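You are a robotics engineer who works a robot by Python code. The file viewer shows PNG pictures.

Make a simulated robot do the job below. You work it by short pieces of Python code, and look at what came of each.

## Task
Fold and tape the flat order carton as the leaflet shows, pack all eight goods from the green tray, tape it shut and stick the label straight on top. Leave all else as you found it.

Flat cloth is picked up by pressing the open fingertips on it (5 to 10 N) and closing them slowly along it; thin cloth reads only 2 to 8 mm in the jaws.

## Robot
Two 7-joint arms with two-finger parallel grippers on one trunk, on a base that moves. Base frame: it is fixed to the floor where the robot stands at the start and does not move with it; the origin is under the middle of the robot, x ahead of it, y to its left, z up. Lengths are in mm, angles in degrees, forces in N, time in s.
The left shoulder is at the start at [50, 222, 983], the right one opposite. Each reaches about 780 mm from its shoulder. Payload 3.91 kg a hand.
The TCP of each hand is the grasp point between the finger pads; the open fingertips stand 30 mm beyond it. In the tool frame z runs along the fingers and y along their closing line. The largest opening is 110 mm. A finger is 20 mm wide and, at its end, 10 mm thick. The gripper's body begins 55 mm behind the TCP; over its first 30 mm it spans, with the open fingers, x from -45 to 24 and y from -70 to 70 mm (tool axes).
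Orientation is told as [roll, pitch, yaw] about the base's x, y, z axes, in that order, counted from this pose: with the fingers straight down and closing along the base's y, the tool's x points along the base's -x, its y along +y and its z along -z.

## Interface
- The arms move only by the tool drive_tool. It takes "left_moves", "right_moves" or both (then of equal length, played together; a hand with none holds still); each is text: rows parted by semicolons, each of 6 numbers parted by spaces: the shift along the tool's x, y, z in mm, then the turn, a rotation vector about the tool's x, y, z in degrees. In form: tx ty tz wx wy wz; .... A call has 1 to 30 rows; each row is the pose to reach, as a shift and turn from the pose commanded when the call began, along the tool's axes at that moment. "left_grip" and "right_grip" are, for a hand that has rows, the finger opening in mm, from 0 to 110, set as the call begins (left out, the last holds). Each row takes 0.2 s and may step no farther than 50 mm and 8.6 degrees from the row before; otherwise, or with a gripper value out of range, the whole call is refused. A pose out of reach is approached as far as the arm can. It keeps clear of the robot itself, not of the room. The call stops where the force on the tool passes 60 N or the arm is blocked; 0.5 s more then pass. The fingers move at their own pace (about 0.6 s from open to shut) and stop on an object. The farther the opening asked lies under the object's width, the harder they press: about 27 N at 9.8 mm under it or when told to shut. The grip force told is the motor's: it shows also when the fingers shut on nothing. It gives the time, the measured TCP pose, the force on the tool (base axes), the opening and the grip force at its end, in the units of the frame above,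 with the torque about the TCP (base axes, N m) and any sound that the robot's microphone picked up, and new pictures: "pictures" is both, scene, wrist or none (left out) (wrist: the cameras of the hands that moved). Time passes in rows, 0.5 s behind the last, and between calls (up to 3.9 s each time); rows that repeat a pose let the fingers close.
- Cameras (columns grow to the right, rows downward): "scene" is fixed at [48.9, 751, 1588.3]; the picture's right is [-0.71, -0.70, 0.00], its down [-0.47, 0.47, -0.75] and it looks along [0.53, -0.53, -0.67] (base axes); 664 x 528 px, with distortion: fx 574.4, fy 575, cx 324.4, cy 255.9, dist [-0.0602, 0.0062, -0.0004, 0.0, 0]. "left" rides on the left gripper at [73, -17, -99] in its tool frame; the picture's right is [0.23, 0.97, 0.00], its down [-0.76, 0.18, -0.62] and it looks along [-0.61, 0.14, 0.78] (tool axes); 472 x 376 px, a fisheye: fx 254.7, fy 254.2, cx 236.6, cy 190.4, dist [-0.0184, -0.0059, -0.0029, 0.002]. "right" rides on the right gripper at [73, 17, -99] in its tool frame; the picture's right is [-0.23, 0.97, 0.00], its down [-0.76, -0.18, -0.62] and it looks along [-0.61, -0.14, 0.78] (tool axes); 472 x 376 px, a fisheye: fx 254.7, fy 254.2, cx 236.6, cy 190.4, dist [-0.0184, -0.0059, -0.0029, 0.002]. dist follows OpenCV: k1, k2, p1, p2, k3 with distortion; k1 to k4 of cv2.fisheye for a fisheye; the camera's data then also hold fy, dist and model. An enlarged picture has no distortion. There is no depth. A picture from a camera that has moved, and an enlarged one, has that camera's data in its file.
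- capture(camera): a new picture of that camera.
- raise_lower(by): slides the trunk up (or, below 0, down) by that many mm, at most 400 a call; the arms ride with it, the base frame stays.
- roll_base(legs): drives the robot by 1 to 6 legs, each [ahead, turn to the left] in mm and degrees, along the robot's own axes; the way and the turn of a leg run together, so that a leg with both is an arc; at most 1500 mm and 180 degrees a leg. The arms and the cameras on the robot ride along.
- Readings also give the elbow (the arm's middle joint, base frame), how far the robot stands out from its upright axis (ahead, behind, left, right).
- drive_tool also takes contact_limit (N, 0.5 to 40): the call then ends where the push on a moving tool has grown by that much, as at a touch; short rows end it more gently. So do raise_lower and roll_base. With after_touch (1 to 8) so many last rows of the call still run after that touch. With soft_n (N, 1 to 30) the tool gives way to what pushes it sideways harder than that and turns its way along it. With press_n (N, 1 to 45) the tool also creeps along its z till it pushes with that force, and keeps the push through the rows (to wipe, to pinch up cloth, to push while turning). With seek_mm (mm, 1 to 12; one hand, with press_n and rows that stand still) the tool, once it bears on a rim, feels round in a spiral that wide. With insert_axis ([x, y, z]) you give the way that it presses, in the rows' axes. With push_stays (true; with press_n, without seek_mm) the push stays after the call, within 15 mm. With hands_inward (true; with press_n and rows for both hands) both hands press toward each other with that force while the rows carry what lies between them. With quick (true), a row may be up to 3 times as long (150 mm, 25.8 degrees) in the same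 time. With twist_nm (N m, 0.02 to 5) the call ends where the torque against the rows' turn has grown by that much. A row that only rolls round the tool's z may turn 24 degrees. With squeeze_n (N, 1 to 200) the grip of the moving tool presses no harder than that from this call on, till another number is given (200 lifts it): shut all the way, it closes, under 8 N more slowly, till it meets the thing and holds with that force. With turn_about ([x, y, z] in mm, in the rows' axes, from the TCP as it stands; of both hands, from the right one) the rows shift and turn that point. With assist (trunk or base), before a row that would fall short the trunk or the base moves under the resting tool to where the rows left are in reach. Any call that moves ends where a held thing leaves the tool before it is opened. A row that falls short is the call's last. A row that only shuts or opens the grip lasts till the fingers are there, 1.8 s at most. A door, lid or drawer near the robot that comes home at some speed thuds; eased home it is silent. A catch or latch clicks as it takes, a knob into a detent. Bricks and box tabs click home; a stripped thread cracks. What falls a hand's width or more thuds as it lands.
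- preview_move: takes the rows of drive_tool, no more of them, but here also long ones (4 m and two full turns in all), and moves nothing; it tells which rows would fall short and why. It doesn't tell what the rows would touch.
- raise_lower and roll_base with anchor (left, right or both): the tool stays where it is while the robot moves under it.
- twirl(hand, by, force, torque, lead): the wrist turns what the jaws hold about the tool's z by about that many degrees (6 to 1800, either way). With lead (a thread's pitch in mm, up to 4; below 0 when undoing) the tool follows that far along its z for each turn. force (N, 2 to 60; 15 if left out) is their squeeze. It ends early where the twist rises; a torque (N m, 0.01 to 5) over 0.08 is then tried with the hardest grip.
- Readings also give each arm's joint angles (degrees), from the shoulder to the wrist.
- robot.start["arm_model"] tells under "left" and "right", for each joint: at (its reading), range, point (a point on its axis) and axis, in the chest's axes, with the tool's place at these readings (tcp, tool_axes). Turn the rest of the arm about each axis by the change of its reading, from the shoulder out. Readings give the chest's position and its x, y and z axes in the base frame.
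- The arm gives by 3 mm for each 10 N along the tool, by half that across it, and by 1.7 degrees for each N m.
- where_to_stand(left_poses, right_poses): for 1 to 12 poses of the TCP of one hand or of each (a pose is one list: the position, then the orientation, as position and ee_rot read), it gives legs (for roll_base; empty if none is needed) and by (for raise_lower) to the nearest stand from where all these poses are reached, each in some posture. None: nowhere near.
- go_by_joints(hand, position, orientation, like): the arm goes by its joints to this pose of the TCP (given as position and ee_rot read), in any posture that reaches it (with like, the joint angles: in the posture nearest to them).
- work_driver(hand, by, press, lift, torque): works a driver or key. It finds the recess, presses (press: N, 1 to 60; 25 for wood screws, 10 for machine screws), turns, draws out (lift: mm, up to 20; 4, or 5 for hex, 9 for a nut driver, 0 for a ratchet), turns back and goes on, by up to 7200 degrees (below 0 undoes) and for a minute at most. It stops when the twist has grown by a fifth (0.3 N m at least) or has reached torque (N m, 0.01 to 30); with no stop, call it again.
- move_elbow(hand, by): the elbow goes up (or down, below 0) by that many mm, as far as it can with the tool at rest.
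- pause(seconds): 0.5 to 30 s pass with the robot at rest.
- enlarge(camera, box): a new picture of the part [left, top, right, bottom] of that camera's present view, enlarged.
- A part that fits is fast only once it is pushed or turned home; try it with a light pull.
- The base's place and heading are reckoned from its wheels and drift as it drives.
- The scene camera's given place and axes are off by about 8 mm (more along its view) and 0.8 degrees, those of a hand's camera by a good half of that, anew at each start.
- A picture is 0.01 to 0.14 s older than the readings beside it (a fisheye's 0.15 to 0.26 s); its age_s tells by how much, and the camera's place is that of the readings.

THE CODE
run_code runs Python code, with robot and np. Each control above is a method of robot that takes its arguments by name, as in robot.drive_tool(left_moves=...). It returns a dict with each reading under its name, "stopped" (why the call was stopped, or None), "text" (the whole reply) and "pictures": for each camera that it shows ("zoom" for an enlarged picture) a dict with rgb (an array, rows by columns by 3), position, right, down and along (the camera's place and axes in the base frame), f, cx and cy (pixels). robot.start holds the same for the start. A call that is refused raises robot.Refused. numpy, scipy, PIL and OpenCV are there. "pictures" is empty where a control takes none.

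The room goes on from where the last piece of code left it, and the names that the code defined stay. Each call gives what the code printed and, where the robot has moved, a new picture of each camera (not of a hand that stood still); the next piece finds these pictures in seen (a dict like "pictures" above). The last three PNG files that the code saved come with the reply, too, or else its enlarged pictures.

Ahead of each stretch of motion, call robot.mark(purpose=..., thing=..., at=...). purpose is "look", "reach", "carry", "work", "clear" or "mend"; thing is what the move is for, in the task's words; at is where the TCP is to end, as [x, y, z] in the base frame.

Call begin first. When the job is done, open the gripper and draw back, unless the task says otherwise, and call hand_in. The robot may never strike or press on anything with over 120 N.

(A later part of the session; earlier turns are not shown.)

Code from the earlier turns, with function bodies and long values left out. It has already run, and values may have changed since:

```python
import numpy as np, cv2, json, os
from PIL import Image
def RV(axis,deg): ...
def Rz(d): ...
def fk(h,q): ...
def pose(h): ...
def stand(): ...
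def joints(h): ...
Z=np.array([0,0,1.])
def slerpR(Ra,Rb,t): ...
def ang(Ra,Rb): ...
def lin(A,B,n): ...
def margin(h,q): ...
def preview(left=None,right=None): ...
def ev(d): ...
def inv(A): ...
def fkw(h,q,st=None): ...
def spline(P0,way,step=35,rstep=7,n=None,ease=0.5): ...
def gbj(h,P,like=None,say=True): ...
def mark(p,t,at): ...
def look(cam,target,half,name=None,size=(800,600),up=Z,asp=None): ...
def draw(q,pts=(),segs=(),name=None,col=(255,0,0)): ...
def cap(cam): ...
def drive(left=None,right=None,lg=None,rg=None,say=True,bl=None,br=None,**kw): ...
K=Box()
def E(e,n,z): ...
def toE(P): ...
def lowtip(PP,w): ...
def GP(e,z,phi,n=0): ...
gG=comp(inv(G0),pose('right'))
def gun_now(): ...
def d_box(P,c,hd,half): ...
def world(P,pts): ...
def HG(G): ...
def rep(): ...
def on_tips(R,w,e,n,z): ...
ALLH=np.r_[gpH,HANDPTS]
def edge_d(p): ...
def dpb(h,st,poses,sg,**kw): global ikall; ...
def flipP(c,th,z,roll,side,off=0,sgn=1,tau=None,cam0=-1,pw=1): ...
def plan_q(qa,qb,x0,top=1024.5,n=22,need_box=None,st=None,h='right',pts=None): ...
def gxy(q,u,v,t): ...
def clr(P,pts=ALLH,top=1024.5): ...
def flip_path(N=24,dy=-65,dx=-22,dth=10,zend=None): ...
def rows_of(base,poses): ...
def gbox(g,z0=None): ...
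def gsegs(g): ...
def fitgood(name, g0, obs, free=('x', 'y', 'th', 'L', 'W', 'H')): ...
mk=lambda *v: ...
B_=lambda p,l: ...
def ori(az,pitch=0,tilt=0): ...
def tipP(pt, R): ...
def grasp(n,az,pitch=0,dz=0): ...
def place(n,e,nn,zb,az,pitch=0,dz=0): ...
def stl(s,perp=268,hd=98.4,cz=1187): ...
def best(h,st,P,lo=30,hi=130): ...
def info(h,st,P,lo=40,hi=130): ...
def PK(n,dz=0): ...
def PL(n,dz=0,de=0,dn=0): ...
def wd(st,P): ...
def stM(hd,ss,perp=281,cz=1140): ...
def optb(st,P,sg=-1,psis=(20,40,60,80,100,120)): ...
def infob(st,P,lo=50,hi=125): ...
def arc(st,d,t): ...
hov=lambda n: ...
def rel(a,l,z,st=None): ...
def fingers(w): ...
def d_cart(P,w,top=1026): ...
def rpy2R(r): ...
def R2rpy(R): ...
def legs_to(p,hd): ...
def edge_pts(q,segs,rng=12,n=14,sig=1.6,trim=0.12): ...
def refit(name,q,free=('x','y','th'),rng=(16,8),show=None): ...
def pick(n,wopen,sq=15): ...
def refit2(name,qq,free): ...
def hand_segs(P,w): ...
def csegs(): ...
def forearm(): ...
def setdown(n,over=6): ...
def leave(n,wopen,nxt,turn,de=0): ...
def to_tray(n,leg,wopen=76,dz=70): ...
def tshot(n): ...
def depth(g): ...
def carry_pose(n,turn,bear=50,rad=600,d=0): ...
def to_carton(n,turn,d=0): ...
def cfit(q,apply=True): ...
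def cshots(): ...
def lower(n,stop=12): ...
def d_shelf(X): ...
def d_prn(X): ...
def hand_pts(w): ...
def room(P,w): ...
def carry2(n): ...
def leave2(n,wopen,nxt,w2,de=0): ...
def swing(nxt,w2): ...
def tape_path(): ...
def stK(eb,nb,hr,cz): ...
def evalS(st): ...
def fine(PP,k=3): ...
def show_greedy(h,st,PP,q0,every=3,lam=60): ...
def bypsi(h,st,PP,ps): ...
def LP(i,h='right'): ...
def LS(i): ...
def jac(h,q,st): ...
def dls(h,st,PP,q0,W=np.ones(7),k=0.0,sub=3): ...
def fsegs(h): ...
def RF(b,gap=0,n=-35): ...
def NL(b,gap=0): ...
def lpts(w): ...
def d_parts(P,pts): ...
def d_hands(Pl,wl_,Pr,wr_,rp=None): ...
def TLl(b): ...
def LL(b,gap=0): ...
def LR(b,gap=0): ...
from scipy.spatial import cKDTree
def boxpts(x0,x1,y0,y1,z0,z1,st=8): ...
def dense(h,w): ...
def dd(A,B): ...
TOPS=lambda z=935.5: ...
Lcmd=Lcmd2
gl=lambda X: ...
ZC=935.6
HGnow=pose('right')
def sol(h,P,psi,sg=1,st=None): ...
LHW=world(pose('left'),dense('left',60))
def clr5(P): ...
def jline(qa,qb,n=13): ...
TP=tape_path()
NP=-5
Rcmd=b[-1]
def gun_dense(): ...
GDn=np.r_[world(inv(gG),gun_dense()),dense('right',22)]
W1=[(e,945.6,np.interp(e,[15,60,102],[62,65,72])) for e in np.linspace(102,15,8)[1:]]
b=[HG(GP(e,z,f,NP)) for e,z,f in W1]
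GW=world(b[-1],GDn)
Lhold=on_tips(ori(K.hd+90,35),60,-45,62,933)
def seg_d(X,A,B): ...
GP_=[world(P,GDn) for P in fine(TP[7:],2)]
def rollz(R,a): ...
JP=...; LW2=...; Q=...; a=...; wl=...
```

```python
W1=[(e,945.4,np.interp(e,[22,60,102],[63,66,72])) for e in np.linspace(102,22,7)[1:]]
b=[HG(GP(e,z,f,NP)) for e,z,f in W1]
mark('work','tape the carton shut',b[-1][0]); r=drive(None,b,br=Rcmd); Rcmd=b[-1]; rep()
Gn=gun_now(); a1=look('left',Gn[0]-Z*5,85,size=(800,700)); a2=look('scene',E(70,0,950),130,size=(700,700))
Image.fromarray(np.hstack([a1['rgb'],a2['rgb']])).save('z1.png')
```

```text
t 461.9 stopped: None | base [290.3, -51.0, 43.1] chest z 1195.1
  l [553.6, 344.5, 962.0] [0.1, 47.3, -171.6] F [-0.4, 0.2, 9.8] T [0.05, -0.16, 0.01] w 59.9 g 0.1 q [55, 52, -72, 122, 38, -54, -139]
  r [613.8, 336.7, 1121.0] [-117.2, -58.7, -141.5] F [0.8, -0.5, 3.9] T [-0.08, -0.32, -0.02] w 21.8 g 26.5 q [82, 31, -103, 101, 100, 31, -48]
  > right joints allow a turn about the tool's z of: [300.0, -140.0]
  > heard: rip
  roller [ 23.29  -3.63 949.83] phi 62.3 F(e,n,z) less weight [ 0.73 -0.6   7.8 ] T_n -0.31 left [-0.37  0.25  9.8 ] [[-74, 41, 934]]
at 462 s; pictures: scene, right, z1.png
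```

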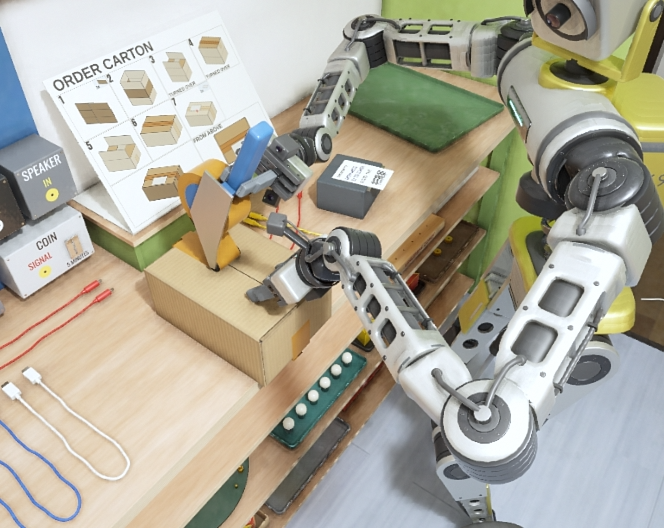

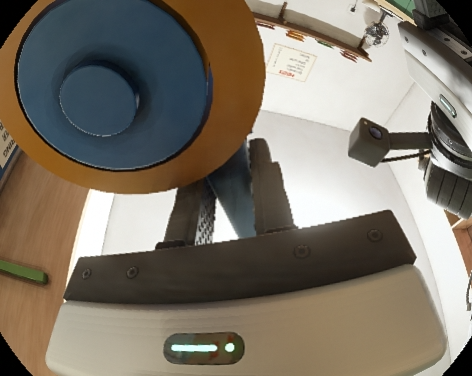

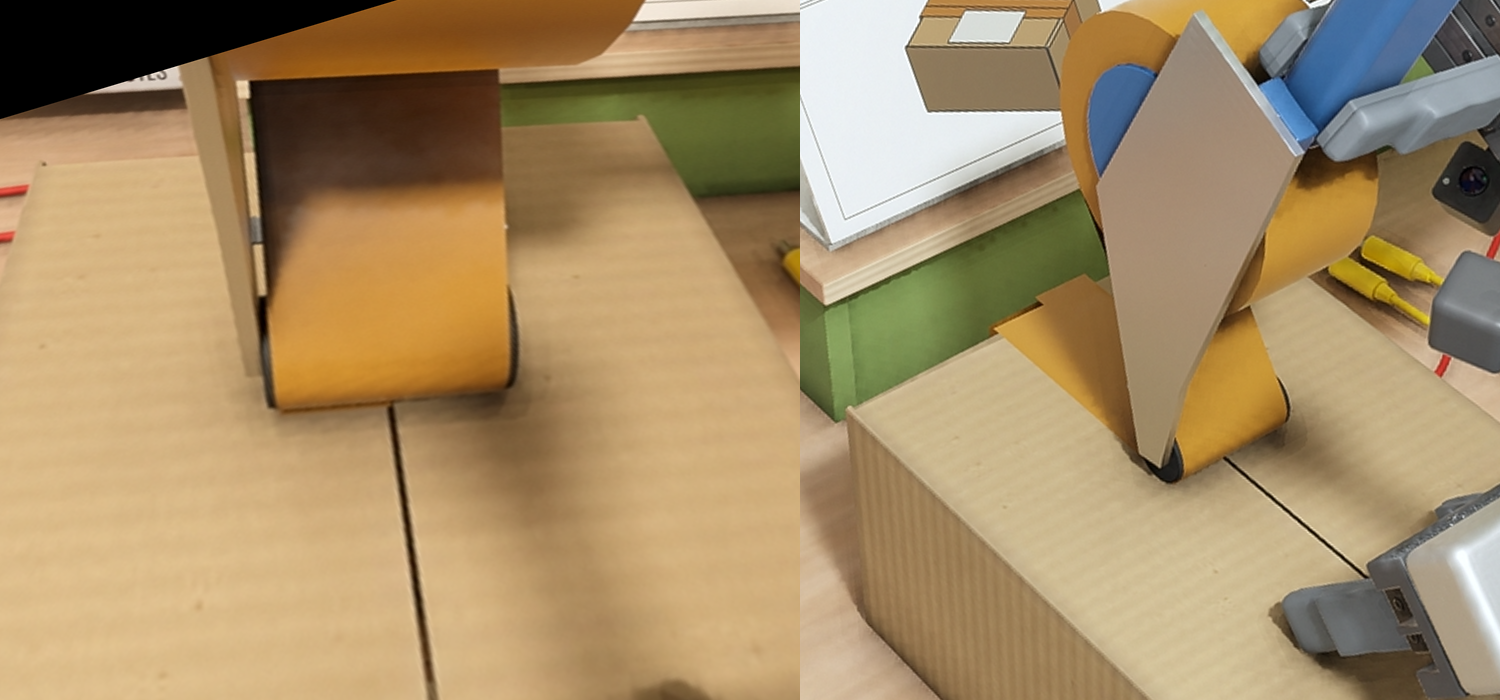

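```python
Rf=rollz(ori(K.hd-45,-48),-95); Lh_=on_tips(Rf,8,-85,65,927.5)
wl=[on_tips(ori(K.hd,-47),60,-72,3,943),on_tips(slerpR(Lcmd[1],Rf,0.3),40,-88,32,957),on_tips(slerpR(Lcmd[1],Rf,0.78),16,-90,60,953),on_tips(Rf,8,-85,65,938)]
a=spline(Lcmd,wl,30,7.4,ease=0.3); a=a+lin(a[-1],Lh_,2); GW=world(pose('right'),GDn)
print(len(a),[dd(world(P,dense('left',30)),GW) for P in a],[l[2] for l in lowtip(a,20)])
mark('work','carton, steadied on the left flap',Lh_[0]); r=drive(a,None,lg=8,bl=Lcmd); Lcmd=Lh_; rep(); print(lowtip([pose('left')],8))
a1=look('left',E(-90,0,936),130,size=(800,700)); a2=look('scene',E(-20,0,950),190,size=(700,700))
Image.fromarray(np.hstack([draw(a1,segs=TOPS()),a2['rgb']])).save('z1.png')
```

```text
15 [33, 34, 39, 58, 72, 70, 70, 70, 70, 72, 73, 74, 75, 77, 78] [944, 951, 957, 960, 959, 957, 956, 954, 952, 950, 946, 940, 932, 927, 922]
t 465.3 stopped: None | base [290.3, -51.0, 43.1] chest z 1195.2
  l [528.9, 423.2, 963.9] [48.1, -3.6, -123.9] F [-1.7, 0.2, 9.5] T [-0.05, -0.07, -0.03] w 6.2 g 0.1 q [55, 53, -59, 88, 110, -62, -146]
  r [613.0, 336.2, 1120.8] [-117.5, -58.8, -141.2] F [-0.2, -0.7, 3.6] T [-0.06, -0.27, -0.02] w 21.8 g 26.4 q [82, 31, -103, 102, 100, 31, -49]
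  > left joints allow a turn about the tool's z of: [30.0, -340.0]
  roller [ 21.92  -3.73 949.49] phi 62.4 F(e,n,z) less weight [-0.29 -0.67  7.5 ] T_n -0.26 left [-1.66  0.43  9.5 ] [[-101, 91, 914]]
[[-88, 80, 933]]
at 465 s; pictures: scene, left, z1.png
```

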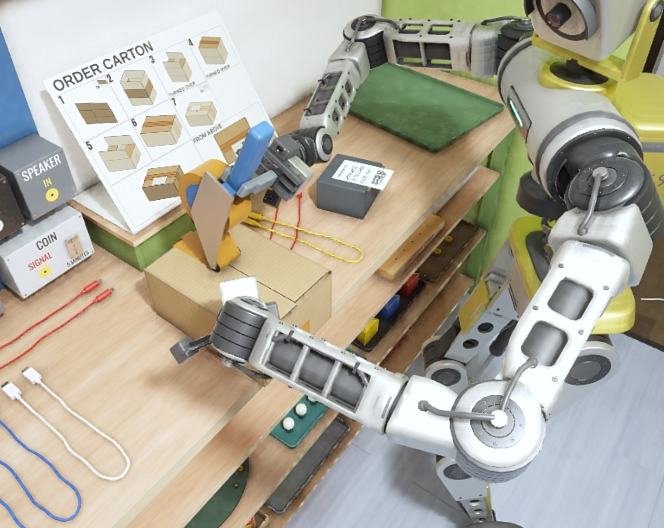

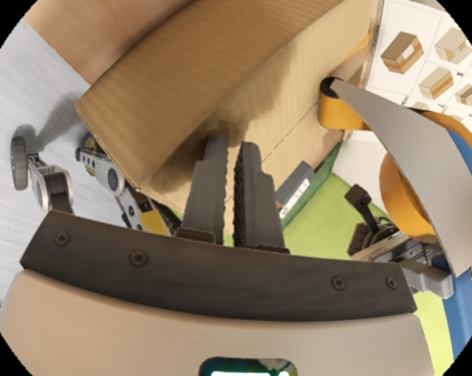

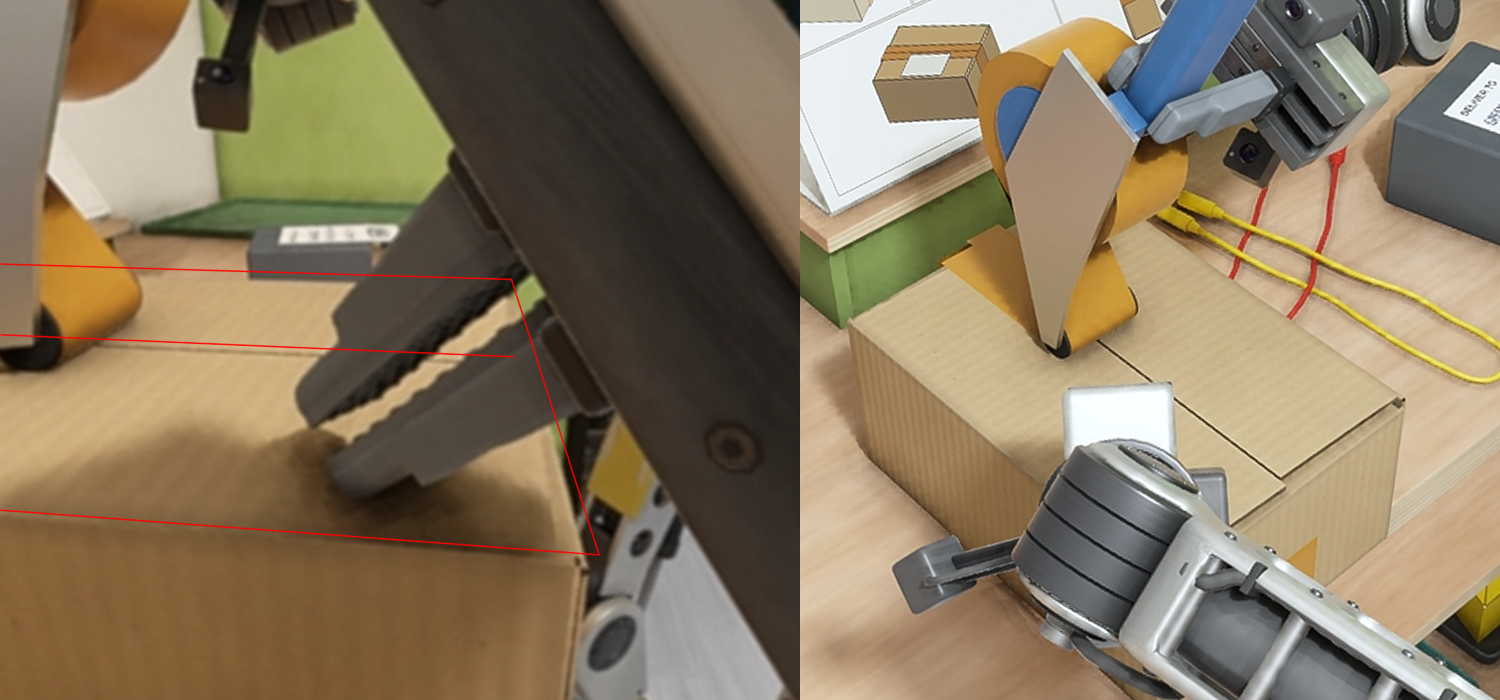

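```python
W=[(e,np.interp(e,[-118,22],[942.8,945.4]),np.interp(e,[-118,22],[42,63])) for e in np.linspace(22,-118,11)[1:]]
W+=[(-128,943.3,42),(-135,945,42),(-141.5,944.5,42),(-145,940,42),(-143.5,935,42),(-140,931,42),(-138,926,42)]
b=[HG(GP(e,z,f,NP)) for e,z,f in W]; LW2=world(pose('left'),dense('left',8)); JP=fkw('left',joints('left'))[2]
print([dd(world(P,GDn),LW2) for P in b], round(min(seg_d(world(P,GDn),JP[1],JP[3]) for P in b)))
rest_=[HG(GP(-138,z,42,NP)) for z in (910,888)]+[HG(GP(-145,886,f,NP)) for f in (49,56)]
pv=preview(None,b+rest_)['text']; print(pv[:200])
Q=dls('right',stand(),b+rest_,joints('right')); print(np.round(Q[::4]),np.round(Q[-1]),np.round(fkw('right',Q[-1])[2][3]))
if 'every row' in pv:
    mark('work','tape the carton shut',b[-1][0]); r=drive(None,b,br=Rcmd); Rcmd=b[-1]; rep()
    a1=look('left',E(-60,0,936),130,size=(800,700)); a2=look('scene',E(-70,0,930),170,size=(700,700))
    Image.fromarray(np.hstack([a1['rgb'],a2['rgb']])).save('z1.png')
```

```text
[74, 63, 52, 41, 32, 28, 28, 28, 28, 33, 40, 44, 45, 47, 47, 47, 46] 140
every row is in reach
[[  81.   30. -103.  104.  105.   32.  -56.]
 [  82.   24. -107.  112.  121.   39.  -83.]
 [  82.   13. -112.  116.  130.   49. -103.]
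 [  81.    7. -112.  117.  135.   55. -111.]
 [  79.    7. -114.  115.  131.   55. -109.]
 [  73.   11. -113.  111.  123.   53.  -92.]] [  73.   11. -113.  111.  123.   53.  -92.] [ 709.  -17. 1100.]
t 469.0 stopped: None | base [290.2, -51.0, 43.1] chest z 1191.0
  l [529.1, 423.2, 963.9] [47.9, -3.7, -123.9] F [-2.8, 0.2, 10.4] T [-0.07, -0.03, -0.01] w 6.3 g 0.0 q [56, 53, -60, 88, 111, -62, -145]
  r [394.0, 305.6, 1069.6] [-104.0, -41.8, -151.3] F [-5.1, -0.2, -3.9] T [-0.15, 0.87, 0.15] w 21.9 g 26.8 q [80, 6, -114, 116, 132, 55, -107]
  > right joints allow a turn about the tool's z of: [350.0, -100.0]
  > heard: rip, rip, rip
  roller [-146.44   -5.09  924.72] phi 43.4 F(e,n,z) less weight [-5.08  0.49  0.  ] T_n 0.88 left [-2.75  0.57 10.4 ] [[-101, 91, 914]]
at 469 s; pictures: scene, right, z1.png
```

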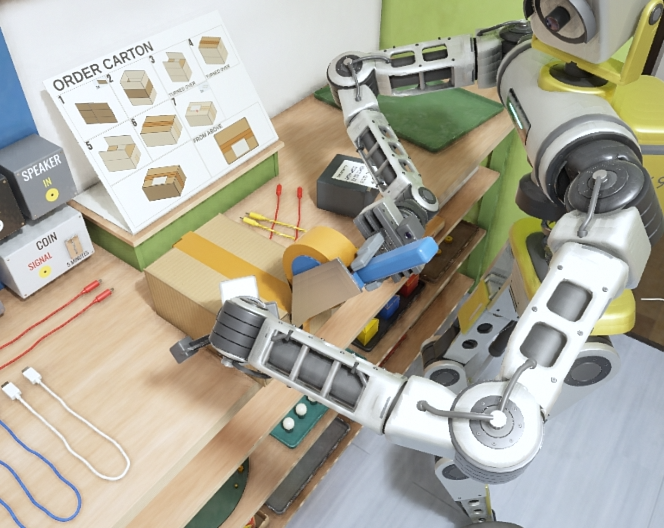

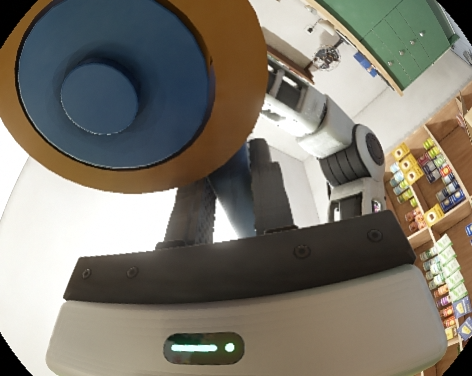

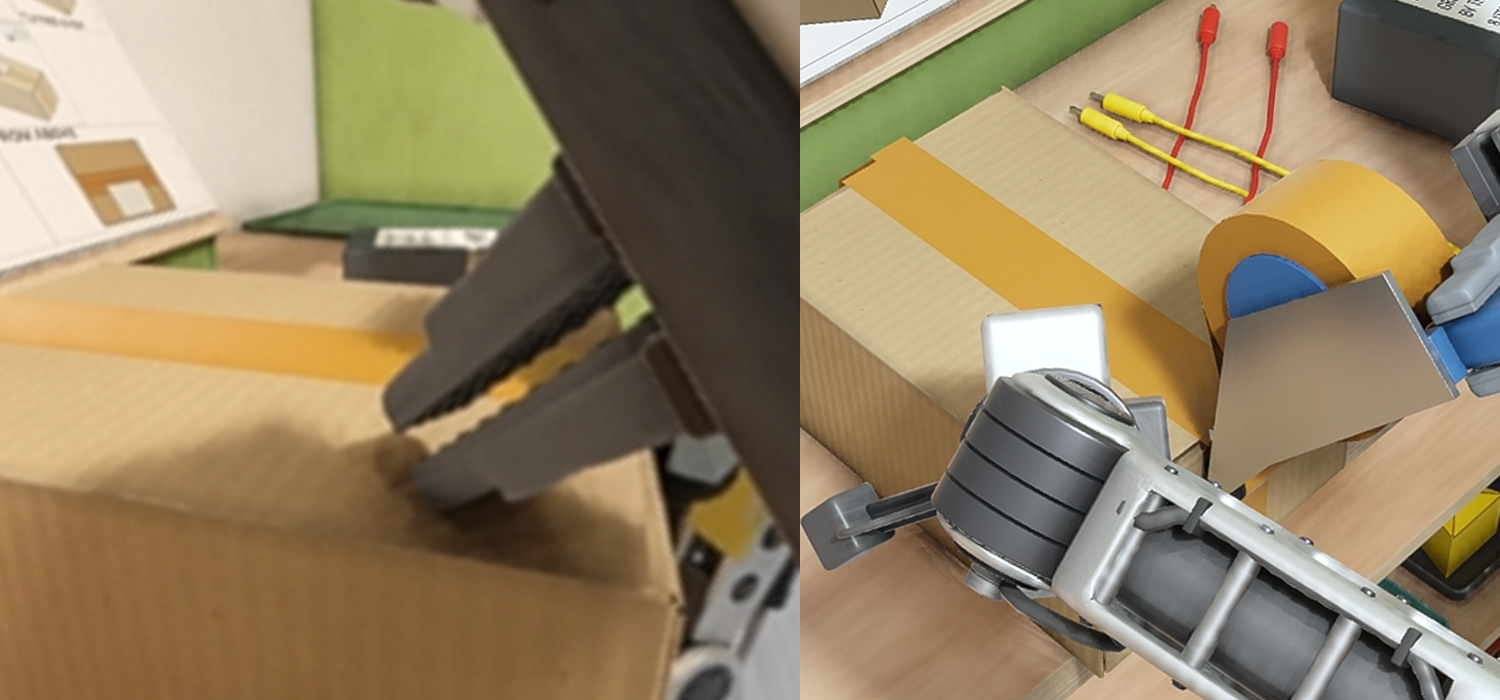

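```python
W=[(-138,z,42) for z in (917,907,897,890)]+[(-140,889,45),(-142.5,888,49),(-144,887.5,52.5),(-144.5,887.5,55.5)]
b=[HG(GP(e,z,f,NP)) for e,z,f in W]
mark('work','tape the carton shut: near tail and cut',b[-1][0]); r=drive(None,b,br=Rcmd); Rcmd=b[-1]; rep()
a2=look('scene',E(-110,0,900),130,size=(800,800)); Image.fromarray(a2['rgb']).save('z1.png')
```

```text
t 471.1 stopped: None | base [290.3, -51.0, 43.1] chest z 1192.4
  l [529.2, 423.2, 963.9] [47.9, -3.7, -123.9] F [-2.1, 0.4, 10.4] T [-0.01, -0.04, -0.02] w 6.3 g 0.0 q [56, 53, -61, 88, 111, -62, -145]
  r [426.0, 310.7, 1052.8] [-112.0, -53.4, -145.7] F [-3.4, -1.3, -2.9] T [-0.17, 0.64, 0.11] w 21.8 g 27.3 q [74, 11, -113, 112, 123, 53, -91]
  > right joints allow a turn about the tool's z of: [340.0, -110.0]
  > heard: rip, snap
  roller [-148.61   -4.11  888.2 ] phi 56.2 F(e,n,z) less weight [-3.54 -0.83  1.  ] T_n 0.66 left [-2.03  0.68 10.4 ] [[-101, 91, 914]]
at 471 s; pictures: scene, right, z1.png
```

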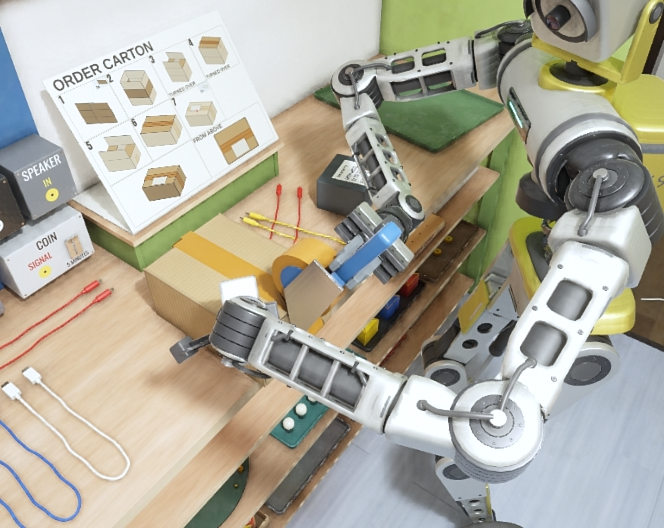

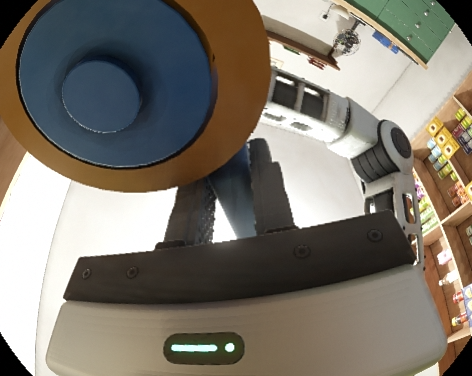

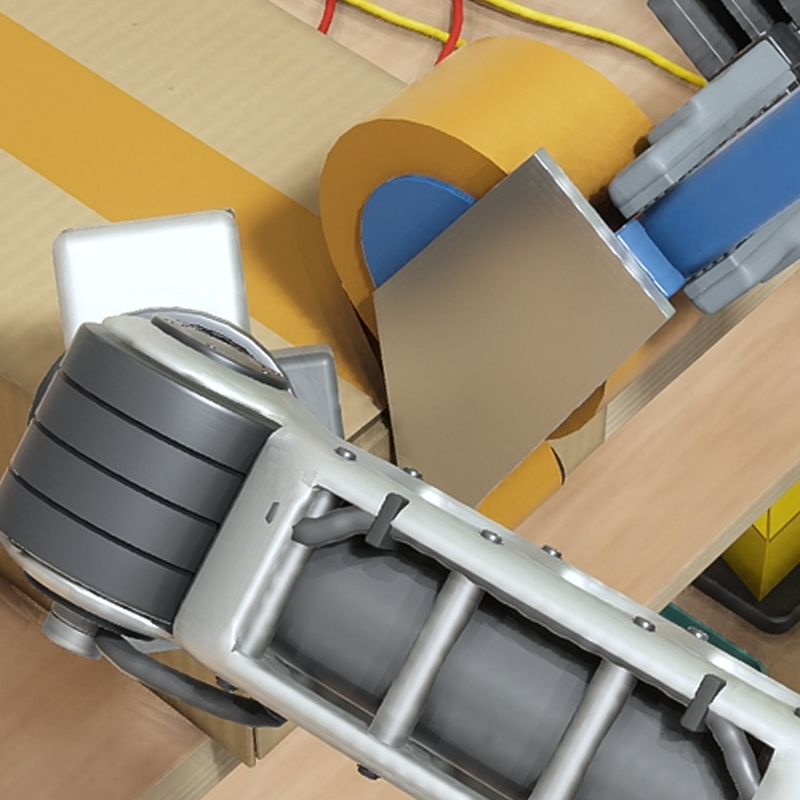

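```python
Pend=(HGnow[0]+Z*14,HGnow[1]); Pabv=(HGnow[0]+np.array([-6,2,75]),HGnow[1]); Pback=HG(GP(-172,915,58,-25))
def clr6(P): 
    X=world(P,ALLH); return np.r_[clr(P,top=ZC),cKDTree(LW2).query(X)[0].min()]
for name,mids in dict(A=[([560,170,1190],0.3),([760,-10,1150],0.7)],B=[([520,200,1190],0.1),([740,60,1190],0.55)],C=[([560,190,1150],0.4),([760,20,1100],0.85)],D=[([600,230,1200],0.15),([790,60,1180],0.5)]).items():
    way=[Pback]+[(np.array(p,float),slerpR(Pback[1],Pend[1],s_)) for p,s_ in mids]+[Pabv,Pend]
    b=spline(Rcmd,way,46,7.8,ease=0.3); Q=dls('right',stand(),fine([Rcmd]+b,3),joints('right'),sub=2)
    print(name,len(b),np.round([clr6(P) for P in b[2:-2]]).min(0),'jump',round(np.abs(np.diff(Q,axis=0)).max()),'margin',round(margin('right',Q).min()))
    print(np.round(Q[::9]).astype(int).tolist(),np.round(Q[-1]))
```

```text
A 26 [ 68.  62.  29.  78. 100.] jump 4 margin -95
[[74, 11, -113, 112, 124, 53, -92], [78, 14, -109, 130, 139, 63, -103], [84, 26, -95, 147, 168, 78, -105], [90, 45, -80, 156, 199, 84, -100], [94, 68, -69, 156, 230, 79, -100], [94, 87, -68, 147, 252, 78, -111], [90, 98, -72, 133, 259, 79, -123], [82, 99, -81, 114, 259, 76, -131], [75, 95, -90, 100, 257, 65, -133]] [  70.   90.  -96.   95.  256.   54. -132.]
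B 30 [58. 62. 24. 73. 93.] jump 4 margin -94
[[74, 11, -113, 112, 124, 53, -92], [79, 15, -109, 128, 137, 61, -102], [90, 33, -102, 144, 155, 60, -101], [95, 52, -101, 152, 167, 56, -97], [106, 67, -99, 155, 194, 56, -97], [117, 77, -96, 149, 229, 60, -106], [121, 86, -95, 141, 250, 69, -119], [118, 96, -97, 130, 258, 79, -127], [112, 99, -104, 115, 256, 81, -132], [105, 96, -114, 102, 256, 71, -134], [98, 90, -123, 95, 256, 54, -132]] [  98.   90. -123.   95.  256.   54. -132.]
C 31 [45. 59. 30. 75. 90.] jump 3 margin -97
[[74, 11, -113, 112, 124, 53, -92], [76, 13, -110, 126, 136, 62, -101], [77, 17, -103, 138, 152, 75, -105], [77, 22, -88, 146, 176, 92, -104], [76, 30, -73, 149, 199, 102, -100], [74, 40, -58, 147, 223, 109, -95], [69, 54, -47, 140, 242, 110, -95], [60, 72, -41, 133, 251, 101, -103], [49, 94, -45, 121, 258, 81, -118], [43, 98, -54, 106, 261, 67, -130], [39, 93, -60, 97, 258, 58, -132]] [  37.   90.  -62.   95.  256.   54. -132.]
D 32 [50. 61. 17. 69. 82.] jump 4 margin -92
[[74, 11, -113, 112, 124, 53, -92], [78, 13, -109, 125, 136, 59, -100], [88, 28, -103, 135, 150, 56, -98], [97, 47, -100, 137, 164, 45, -93], [105, 63, -103, 140, 182, 40, -95], [119, 79, -109, 140, 217, 40, -112], [125, 90, -108, 136, 243, 51, -130], [126, 97, -107, 129, 254, 68, -135], [122, 100, -109, 119, 256, 79, -135], [116, 99, -116, 107, 255, 78, -135], [111, 95, -125, 99, 255, 66, -134]] [ 106.   90. -131.   95.  256.   54. -132.]
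at 471 s; pictures: none, as the robot has not moved
```

```python
res=[]
for e,z,f,n in [(-60,1060,62,-120),(0,1070,62,-160),(40,1080,66,-150),(0,1090,55,-220),(-40,1080,50,-200),(60,1090,60,-230)]:
    M1=HG(GP(e,z,f,n)); b=spline(Rcmd,[Pback,M1],46,7.8,ease=0.3); Q=dls('right',stand(),fine([Rcmd]+b,2),joints('right'),sub=2); qa=Q[-1]
    C1=np.array([clr6(P) for P in b[2:]]).min(0); print(e,z,f,n,len(b),np.round(qa),round(margin('right',Q).min()),np.round(C1))
    for s_ in (0.6,0.8,1.0):
        for pm in ([800,20,1200],[840,-80,1160],[880,-170,1120],[820,-150,1180]):
            M2=(np.array(pm,float),slerpR(M1[1],Pend[1],s_))
            for ps in (80,95):
                try: qb=sol('right',M2,ps,-1)
                except Exception: continue
                if margin('right',qb)<10 or qb[4]<0: continue
                J=jline(qa,qb,9); C=np.array([clr6(P) for P in J]).min(0); L_=sum(np.linalg.norm(a[0]-b_[0]) for a,b_ in zip(J,J[1:])); A_=sum(ang(a[1],b_[1]) for a,b_ in zip(J,J[1:]))
                res.append((C.min(),e,z,f,n,s_,pm,ps,np.round(C),round(L_),round(np.linalg.norm(M2[0]-M1[0])),round(A_),round(ang(M1[1],M2[1])),np.round(qb)))
res.sort(key=lambda r:-r[0])
for r_ in res[:14]: print(*r_[1:])
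```

```text
-60 1060 62 -120 7 [ 96.  49. -98. 139. 147.  34. -87.] 3 [321. 214.  33. 128.  97.]
0 1070 62 -160 9 [ 89.  64. -88. 136. 130.  16. -69.] 0 [274. 211.  31. 119.  93.]
40 1080 66 -150 11 [ 73.  62. -67. 126. 119.   3. -56.] 2 [243. 211.  31. 111.  85.]
0 1090 55 -220 10 [ 86.  79. -80. 146. 116.   9. -58.] -8 [284. 207.  29. 118.  96.]
-40 1080 50 -200 8 [ 103.   69. -101.  152.  143.   24.  -93.] -10 [314. 212.  32. 127. 105.]
60 1090 60 -230 12 [ 82.  82. -76. 132.  39.  14.  25.] -6 [232. 196.  29. 112.  90.]
60 1090 60 -230 0.8 [800, 20, 1200] 80 [154. 162. 178. 229. 317.] 238 170 113 112 [130.  71. -99. 123.  87. -88.  70.]
40 1080 66 -150 0.6 [800, 20, 1200] 95 [174. 132. 135. 207. 242.] 235 231 86 82 [ 17. 114.   0. 134.  82. -42.  59.]
-40 1080 50 -200 1.0 [800, 20, 1200] 95 [135. 133. 132. 181. 237.] 364 282 187 146 [ 137.   57. -112.  105.  104.  -99.   81.]
40 1080 66 -150 0.6 [800, 20, 1200] 80 [181. 130. 135. 206. 242.] 237 231 89 82 [ 13. 100.  11. 134.  79. -55.  56.]
60 1090 60 -230 0.8 [820, -150, 1180] 80 [129. 130. 178. 208. 317.] 387 315 112 112 [ 56. 124. -37. 128. 106. -63.  36.]
40 1080 66 -150 0.8 [800, 20, 1200] 80 [153. 144. 126. 205. 242.] 282 231 134 109 [ 130.   71. -100.  122.   88.  -88.   71.]
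0 1090 55 -220 1.0 [800, 20, 1200] 95 [135. 126. 158. 191. 274.] 319 230 169 143 [ 137.   57. -112.  105.  104.  -99.   81.]
0 1090 55 -220 0.8 [800, 20, 1200] 80 [155. 122. 165. 194. 287.] 286 230 137 114 [129.  71. -98. 123.  86. -89.  70.]
0 1070 62 -160 0.8 [800, 20, 1200] 80 [154. 132. 121. 194. 228.] 303 251 142 111 [130.  71. -99. 123.  87. -88.  70.]
-40 1080 50 -200 0.8 [800, 20, 1200] 80 [157. 120. 141. 188. 253.] 345 282 158 117 [128.  71. -97. 123.  85. -89.  69.]
60 1090 60 -230 0.8 [820, -150, 1180] 95 [124. 119. 178. 197. 317.] 386 315 112 112 [ 43. 135. -34. 128. 116. -51.  30.]
-40 1080 50 -200 0.8 [800, 20, 1200] 95 [157. 119. 139. 183. 253.] 348 282 156 117 [ 160.   65. -134.  123.   92.  -76.   69.]
40 1080 66 -150 1.0 [800, 20, 1200] 95 [135. 157. 117. 200. 239.] 318 231 165 136 [ 137.   57. -112.  105.  104.  -99.   81.]
60 1090 60 -230 0.6 [820, -150, 1180] 80 [127. 117. 178. 195. 317.] 368 315 86 84 [ 69. 133. -59. 131. 121. -36.  -4.]
at 471 s; pictures: none, as the robot has not moved
```

```python
import time
def fastjac(h,q,st):
    p,R,_=fkw(h,q,st); t,Rc_,P,A=fk(h,q); B=Rz(st[2]); A=np.array(A)@B.T; P=np.array(P)@B.T+[st[0],st[1],st[3]]
    return np.r_[(np.cross(A,p-P)*np.pi/180).T,A.T],p,R
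J1=jac('right',joints('right'),stand())[0]; J2=fastjac('right',joints('right'),stand())[0]; print('jac diff',np.abs(J1-J2).max())
if np.abs(J1-J2).max()<0.05: jac=fastjac
rng_=np.random.default_rng(1); res=[]; t0=time.time(); q00=joints('right'); qv=[q00,sol('right',pose('right'),95),sol('right',pose('right'),115)]
def mkret(x):
    M0=HG(GP(x[0],x[1],x[2],x[3])); M1=HG(GP(x[4],x[5],x[6],x[7])); M2=(np.array(x[8:11]),slerpR(M1[1],Pend[1],x[11]))
    return spline(Rcmd,[Pback,M0,M1,M2,Pabv,Pend],48,8.2,ease=0.1)
lo_=np.array([-140,1010,58,-110,-20,1030,60,-190,800,-70,1080,0.45]); hi_=np.array([-70,1050,70,-40,90,1080,78,-70,860,70,1190,0.7])
while time.time()-t0<100:
    x=lo_+(hi_-lo_)*rng_.random(12); b=mkret(x); Q=dls('right',stand(),fine([Rcmd]+b,2),q00,sub=1)
    mg=margin('right',Q).min(); jp=np.abs(np.diff(Q,axis=0)).max()
    if Q[-1][5]<0 and mg>5 and jp<9: res.append((len(b),mg,jp,x,Q[-1]))
print(len(res)); res.sort(key=lambda r:r[0]-r[1]*0.3+r[2]*0.5)
for r_ in res[:8]:
    b=mkret(r_[3]); outs=[dls('right',stand(),fine([Rcmd]+b,2),q_,sub=1) for q_ in qv]
    print(r_[0],round(r_[1]),round(r_[2]),np.round(r_[3],1).tolist(),[(np.round(Q[-1][[0,2,4,5]]).astype(int).tolist(),round(margin('right',Q).min())) for Q in outs],np.round([clr6(P) for P in b[3:-2]]).min(0),'elbow z',round(min(fkw('right',q_)[2][3][2] for q_ in outs[0])))
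```

```text
jac diff 0.007600403593000238
1
34 11 6 [-82.0, 1044.8, 67.1, -76.4, -1.9, 1042.3, 67.1, -122.3, 857.7, -66.0, 1179.9, 0.5] [([-39, -14, 102, -25], 11), ([-54, -29, 38, 11], -10), ([13, -39, 76, -54], 11)] [73. 61. 45. 81. 90.] elbow z 1105
at 471 s; pictures: none, as the robot has not moved
```

```python
Lrest=(Lcmd[0]+Z*55+ev(K.hd+128)*95,Lcmd[1]); LW3=world(Lrest,dense('left',8)); LT3=cKDTree(LW3)
def clr7(P): return np.r_[clr(P,top=ZC),LT3.query(world(P,ALLH))[0].min()]
res=[]
for e,z,f,n in [(-130,1070,62,-40),(-80,1075,64,-50),(-30,1075,66,-70),(10,1075,68,-100)]:
    M1=HG(GP(e,z,f,n)); b=spline(Rcmd,[Pback,HG(GP(min(e,-140)+0.3*(e+140),1010,60,-35)),M1],46,7.8,ease=0.3); Q=dls('right',stand(),fine([Rcmd]+b,2),joints('right'),sub=2); qa=Q[-1]
    print(e,z,f,n,len(b),np.round(qa),round(margin('right',Q).min()),np.round(np.array([clr7(P) for P in b[2:]]).min(0)))
    for pm in ([900,-195,1050],[880,-180,1100],[850,-150,1150],[830,-100,1170]):
      for s_ in (0.85,1.0):
        M2=(np.array(pm,float),slerpR(M1[1],Pend[1],s_))
        for ps in (70,80,90,100):
            try: qb=sol('right',M2,ps,-1)
            except Exception: continue
            if margin('right',qb)<10 or qb[4]<0: continue
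            J=jline(qa,qb,11); C=np.array([clr7(P) for P in J]).min(0); L_=sum(np.linalg.norm(a[0]-b_[0]) for a,b_ in zip(J,J[1:])); A_=sum(ang(a[1],b_[1]) for a,b_ in zip(J,J[1:]))
            sink=min(M1[0][2],M2[0][2])-min(P[0][2] for P in J)
            res.append((min(C.min(),110)-0.1*(L_-np.linalg.norm(M2[0]-M1[0]))-0.05*pm[2],e,z,f,n,s_,pm,ps,np.round(C),round(L_),round(np.linalg.norm(M2[0]-M1[0])),round(A_),round(ang(M1[1],M2[1])),round(sink),np.round(qb)))
res.sort(key=lambda r:-r[0])
for r_ in res[:14]: print(*r_[1:])
```

```text
-130 1070 62 -40 6 [ 98.  23. -96. 130. 159.  49. -96.] 5 [370. 221.  28. 139. 130.]
-80 1075 64 -50 7 [ 98.  33. -96. 128. 154.  38. -89.] 10 [345. 218.  23. 133. 129.]
-30 1075 66 -70 8 [ 95.  43. -93. 125. 146.  26. -79.] 17 [301. 216.  20. 132. 129.]
10 1075 68 -100 9 [ 89.  52. -86. 124. 135.  16. -68.] 18 [267. 214.  19. 131. 129.]
-30 1075 66 -70 0.85 [850, -150, 1150] 70 [114. 121. 120. 198. 208.] 528 506 134 115 8 [ 67. 108. -46. 122.  94. -79.  43.]
10 1075 68 -100 0.85 [830, -100, 1170] 70 [124. 132. 121. 206. 253.] 420 405 133 114 14 [ 45. 101. -18. 124.  94. -85.  54.]
10 1075 68 -100 0.85 [850, -150, 1150] 70 [109. 116. 117. 192. 253.] 480 461 127 114 7 [ 67. 108. -46. 122.  94. -79.  43.]
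10 1075 68 -100 0.85 [830, -100, 1170] 80 [124. 129. 119. 202. 253.] 423 405 129 114 17 [ 36. 109. -14. 124.  98. -76.  53.]
-30 1075 66 -70 0.85 [830, -100, 1170] 70 [124. 140. 127. 215. 208.] 471 450 141 115 13 [ 45. 101. -18. 124.  93. -85.  54.]
10 1075 68 -100 0.85 [830, -100, 1170] 90 [123. 125. 118. 199. 253.] 427 405 126 114 18 [ 30. 118. -14. 124. 103. -67.  52.]
-30 1075 66 -70 0.85 [830, -100, 1170] 80 [124. 137. 127. 213. 208.] 473 450 137 115 15 [ 36. 109. -14. 124.  98. -76.  53.]
-80 1075 64 -50 0.85 [850, -150, 1150] 70 [120. 128. 127. 206. 170.] 583 548 141 117 7 [ 67. 108. -46. 122.  94. -79.  43.]
-30 1075 66 -70 0.85 [830, -100, 1170] 90 [124. 134. 123. 210. 208.] 477 450 133 115 17 [ 30. 118. -14. 124. 103. -67.  52.]
10 1075 68 -100 0.85 [830, -100, 1170] 100 [121. 120. 115. 196. 253.] 432 405 124 114 17 [ 26. 126. -16. 124. 109. -59.  49.]
-80 1075 64 -50 0.85 [850, -150, 1150] 80 [113. 122. 127. 200. 170.] 589 548 138 117 12 [ 52. 115. -37. 122.  99. -70.  42.]
-30 1075 66 -70 0.85 [830, -100, 1170] 100 [123. 130. 119. 207. 208.] 482 450 130 115 16 [ 26. 126. -16. 124. 109. -59.  49.]
-30 1075 66 -70 0.85 [850, -150, 1150] 80 [109. 114. 117. 192. 208.] 534 506 131 115 12 [ 52. 115. -37. 122.  99. -70.  42.]
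-80 1075 64 -50 0.85 [830, -100, 1170] 70 [124. 148. 127. 224. 170.] 530 494 151 117 13 [ 45. 101. -19. 124.  93. -85.  54.]
at 471 s; pictures: none, as the robot has not moved
```

```python
M1=HG(GP(-50,1080,65,-60)); b=spline(Rcmd,[HG(GP(-160,890,56,-8)),Pback,HG(GP(-150,1000,60,-38)),M1],38,7.5,ease=0.6)
a=[Lcmd]*2+spline(Lcmd,[(Lcmd[0]+Z*25+ev(K.hd+128)*12,Lcmd[1]),Lrest],n=len(b)-2)
print(len(b),np.round([clr7(P) for P in b]).astype(int).T[[2,4]]); print(preview(a,b)['text'][:100])
mark('carry','tape gun, back to its place',HGnow[0]); r=drive(a,b,bl=Lcmd,br=Rcmd)
a2=look('scene',E(-20,0,910),190,size=(1000,900)); Image.fromarray(a2['rgb']).save('z1.png')
if not r['stopped']:
    for pm in ([850,-150,1150],[830,-110,1175],[815,-80,1200]):
        M2=(np.array(pm,float),slerpR(M1[1],Pend[1],0.85)); qb=sol('right',M2,75,-1); J=jline(joints('right'),qb); C=np.array([clr7(P) for P in J]).min(0); print(pm,np.round(qb),np.round(C))
        if C.min()<60: continue
        try: r=gbj('right',M2,like=qb); break
        except robot.Refused as ex: print(ex)
```

```text
9 [[ 14  24  26  43  68  93 113 126 132]
 [111 124 131 134 140 149 164 180 192]]
every row is in reach
t 474.0 stopped: None | base [290.3, -51.0, 43.1] chest z 1192.3
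  l [463.1, 489.6, 1011.6] [47.5, -3.8, -123.8] F [0.1, -0.6, -0.3] T [-0.03, 0.02, -0.04] w 7.1 g 0.1 q [59, 62, -55, 83, 119, -75, -153]
  r [555.8, 271.9, 1254.1] [-120.0, -61.2, -139.0] F [0.4, -0.4, -4.3] T [-0.08, 0.17, 0.0] w 21.8 g 26.8 q [96, 39, -93, 126, 152, 30, -86]
  > left joints allow a turn about the tool's z of: [20.0, -340.0]
  > right joints allow a turn about the tool's z of: [270.0, -140.0]
[850, -150, 1150] [ 59. 112. -41. 122.  97. -74.  42.] [110. 122. 127. 200. 191.]
t 478.3 stopped: None | base [290.3, -51.0, 43.1] chest z 1192.5
  l [463.1, 489.5, 1012.1] [47.5, -3.8, -123.8] F [0.2, 0.2, 0.3] T [0.04, -0.02, 0.0] w 7.1 g 0.1 q [58, 61, -54, 83, 118, -75, -153]
  r [848.9, -149.9, 1149.5] [7.8, -28.8, 16.6] F [-0.7, 0.6, -4.0] T [0.15, -0.17, -0.05] w 21.8 g 27.0 q [58, 112, -40, 122, 97, -74, 42]
at 478 s; pictures: scene, right, left, z1.png
```

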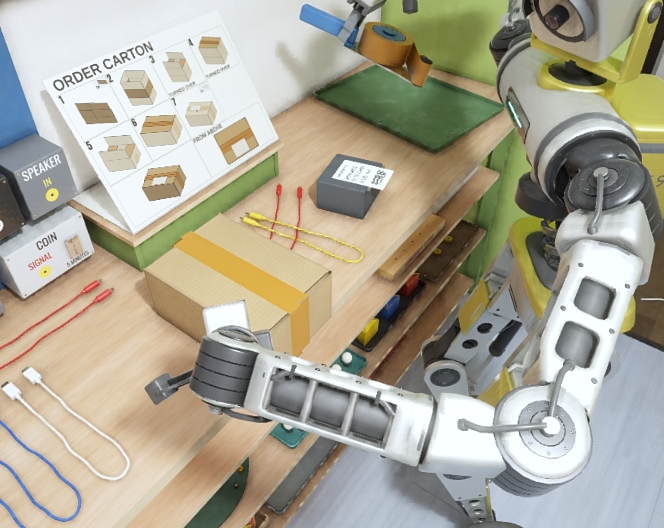

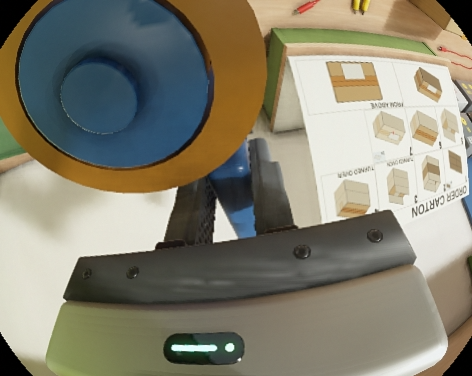

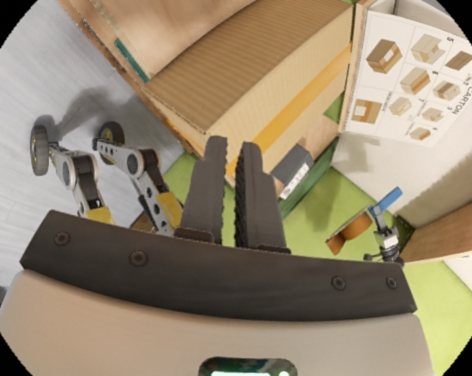

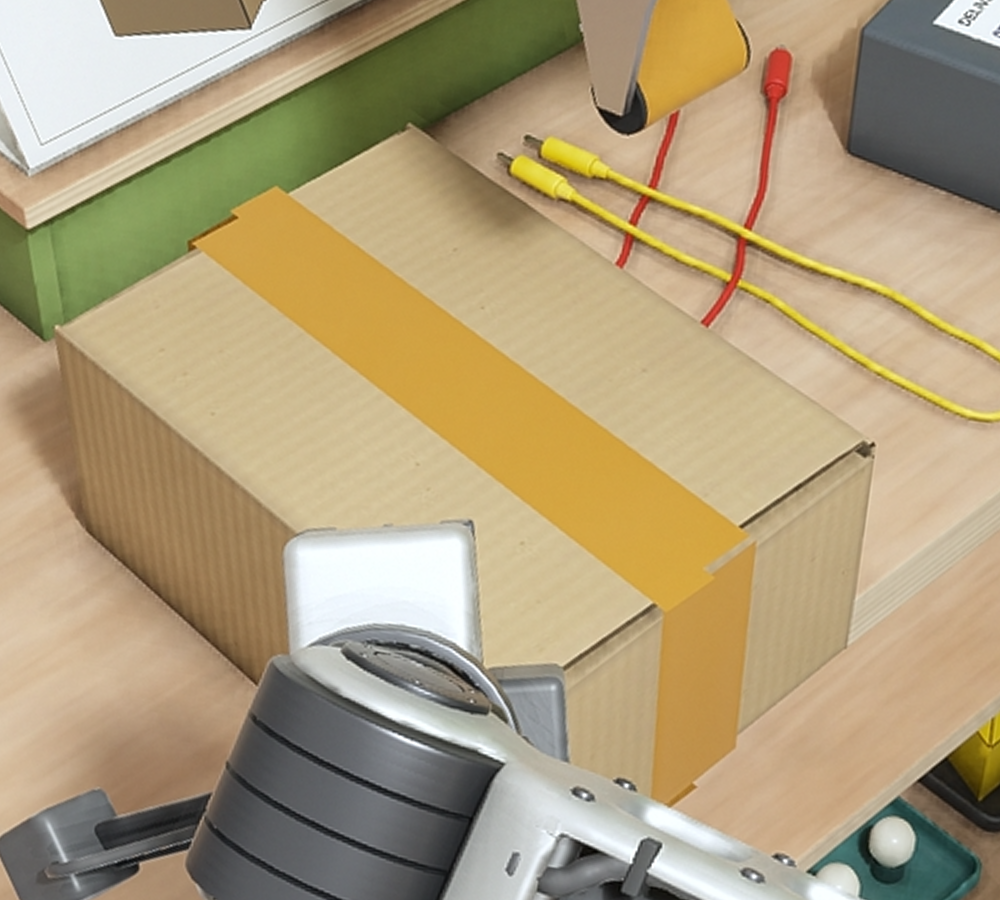

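```python
c=cap('right'); print('cam',np.round(toE(c['position'])))
Pset=(HGnow[0]+np.array([-1,1,0]),HGnow[1])
b=spline(pose('right'),[(Pset[0]+np.array([-14,3,110]),Pset[1]),(Pset[0]+Z*11,Pset[1])],42,7,ease=0.9); print(len(b),np.round([clr7(P) for P in b]).astype(int).min(0))
r=drive(None,b,say=False); print(r['stopped'],r['right_contact_force'],np.round(pose('right')[0]-Pset[0],1))
if not r['stopped'] and r['right_contact_force'][2]<-2.5:
    r=drive(None,lin(b[-1],(Pset[0]-Z*3,Pset[1]),3),br=b[-1],contact_limit=3.5); print(np.round(pose('right')[0]-Pset[0],1))
pl=look('scene',np.array([720,-35,893.]),110,size=(1000,800)); Image.fromarray(pl['rgb']).save('z1.png')
```

```text
cam [  23. -541. 1206.]
9 [ 84  61 421  16 654]
None [-0.4, -0.4, -3.5] [-0.9 -0.5 10.4]
t 481.8 stopped: stopped in row 3 (right hand): the force on the tool changed by as much as was asked; the commanded pose now lies on the row's line, as far along as the tool got | base [290.3, -51.0, 43.1] chest z 1192.5
  l [463.1, 489.6, 1012.1] [47.5, -3.8, -123.8] F [0.3, 0.1, 0.3] T [-0.02, 0.01, 0.0] w 7.1 g 0.0 q [58, 61, -54, 83, 118, -75, -153]
  r [930.1, -197.4, 863.2] [0.1, -14.6, 6.0] F [-0.3, 1.0, -3.8] T [0.12, -0.2, -0.02] w 21.8 g 26.5 q [34, 89, -61, 94, 75, -53, 49]
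  > right joints allow a turn about the tool's z of: [120.0, -220.0]
  > stopped in row 3 (right hand): the force on the tool changed by as much as was asked; the commanded pose now lies on the row's line, as far along as the tool got
[1.  0.  0.8]
at 482 s; pictures: scene, right, z1.png
```

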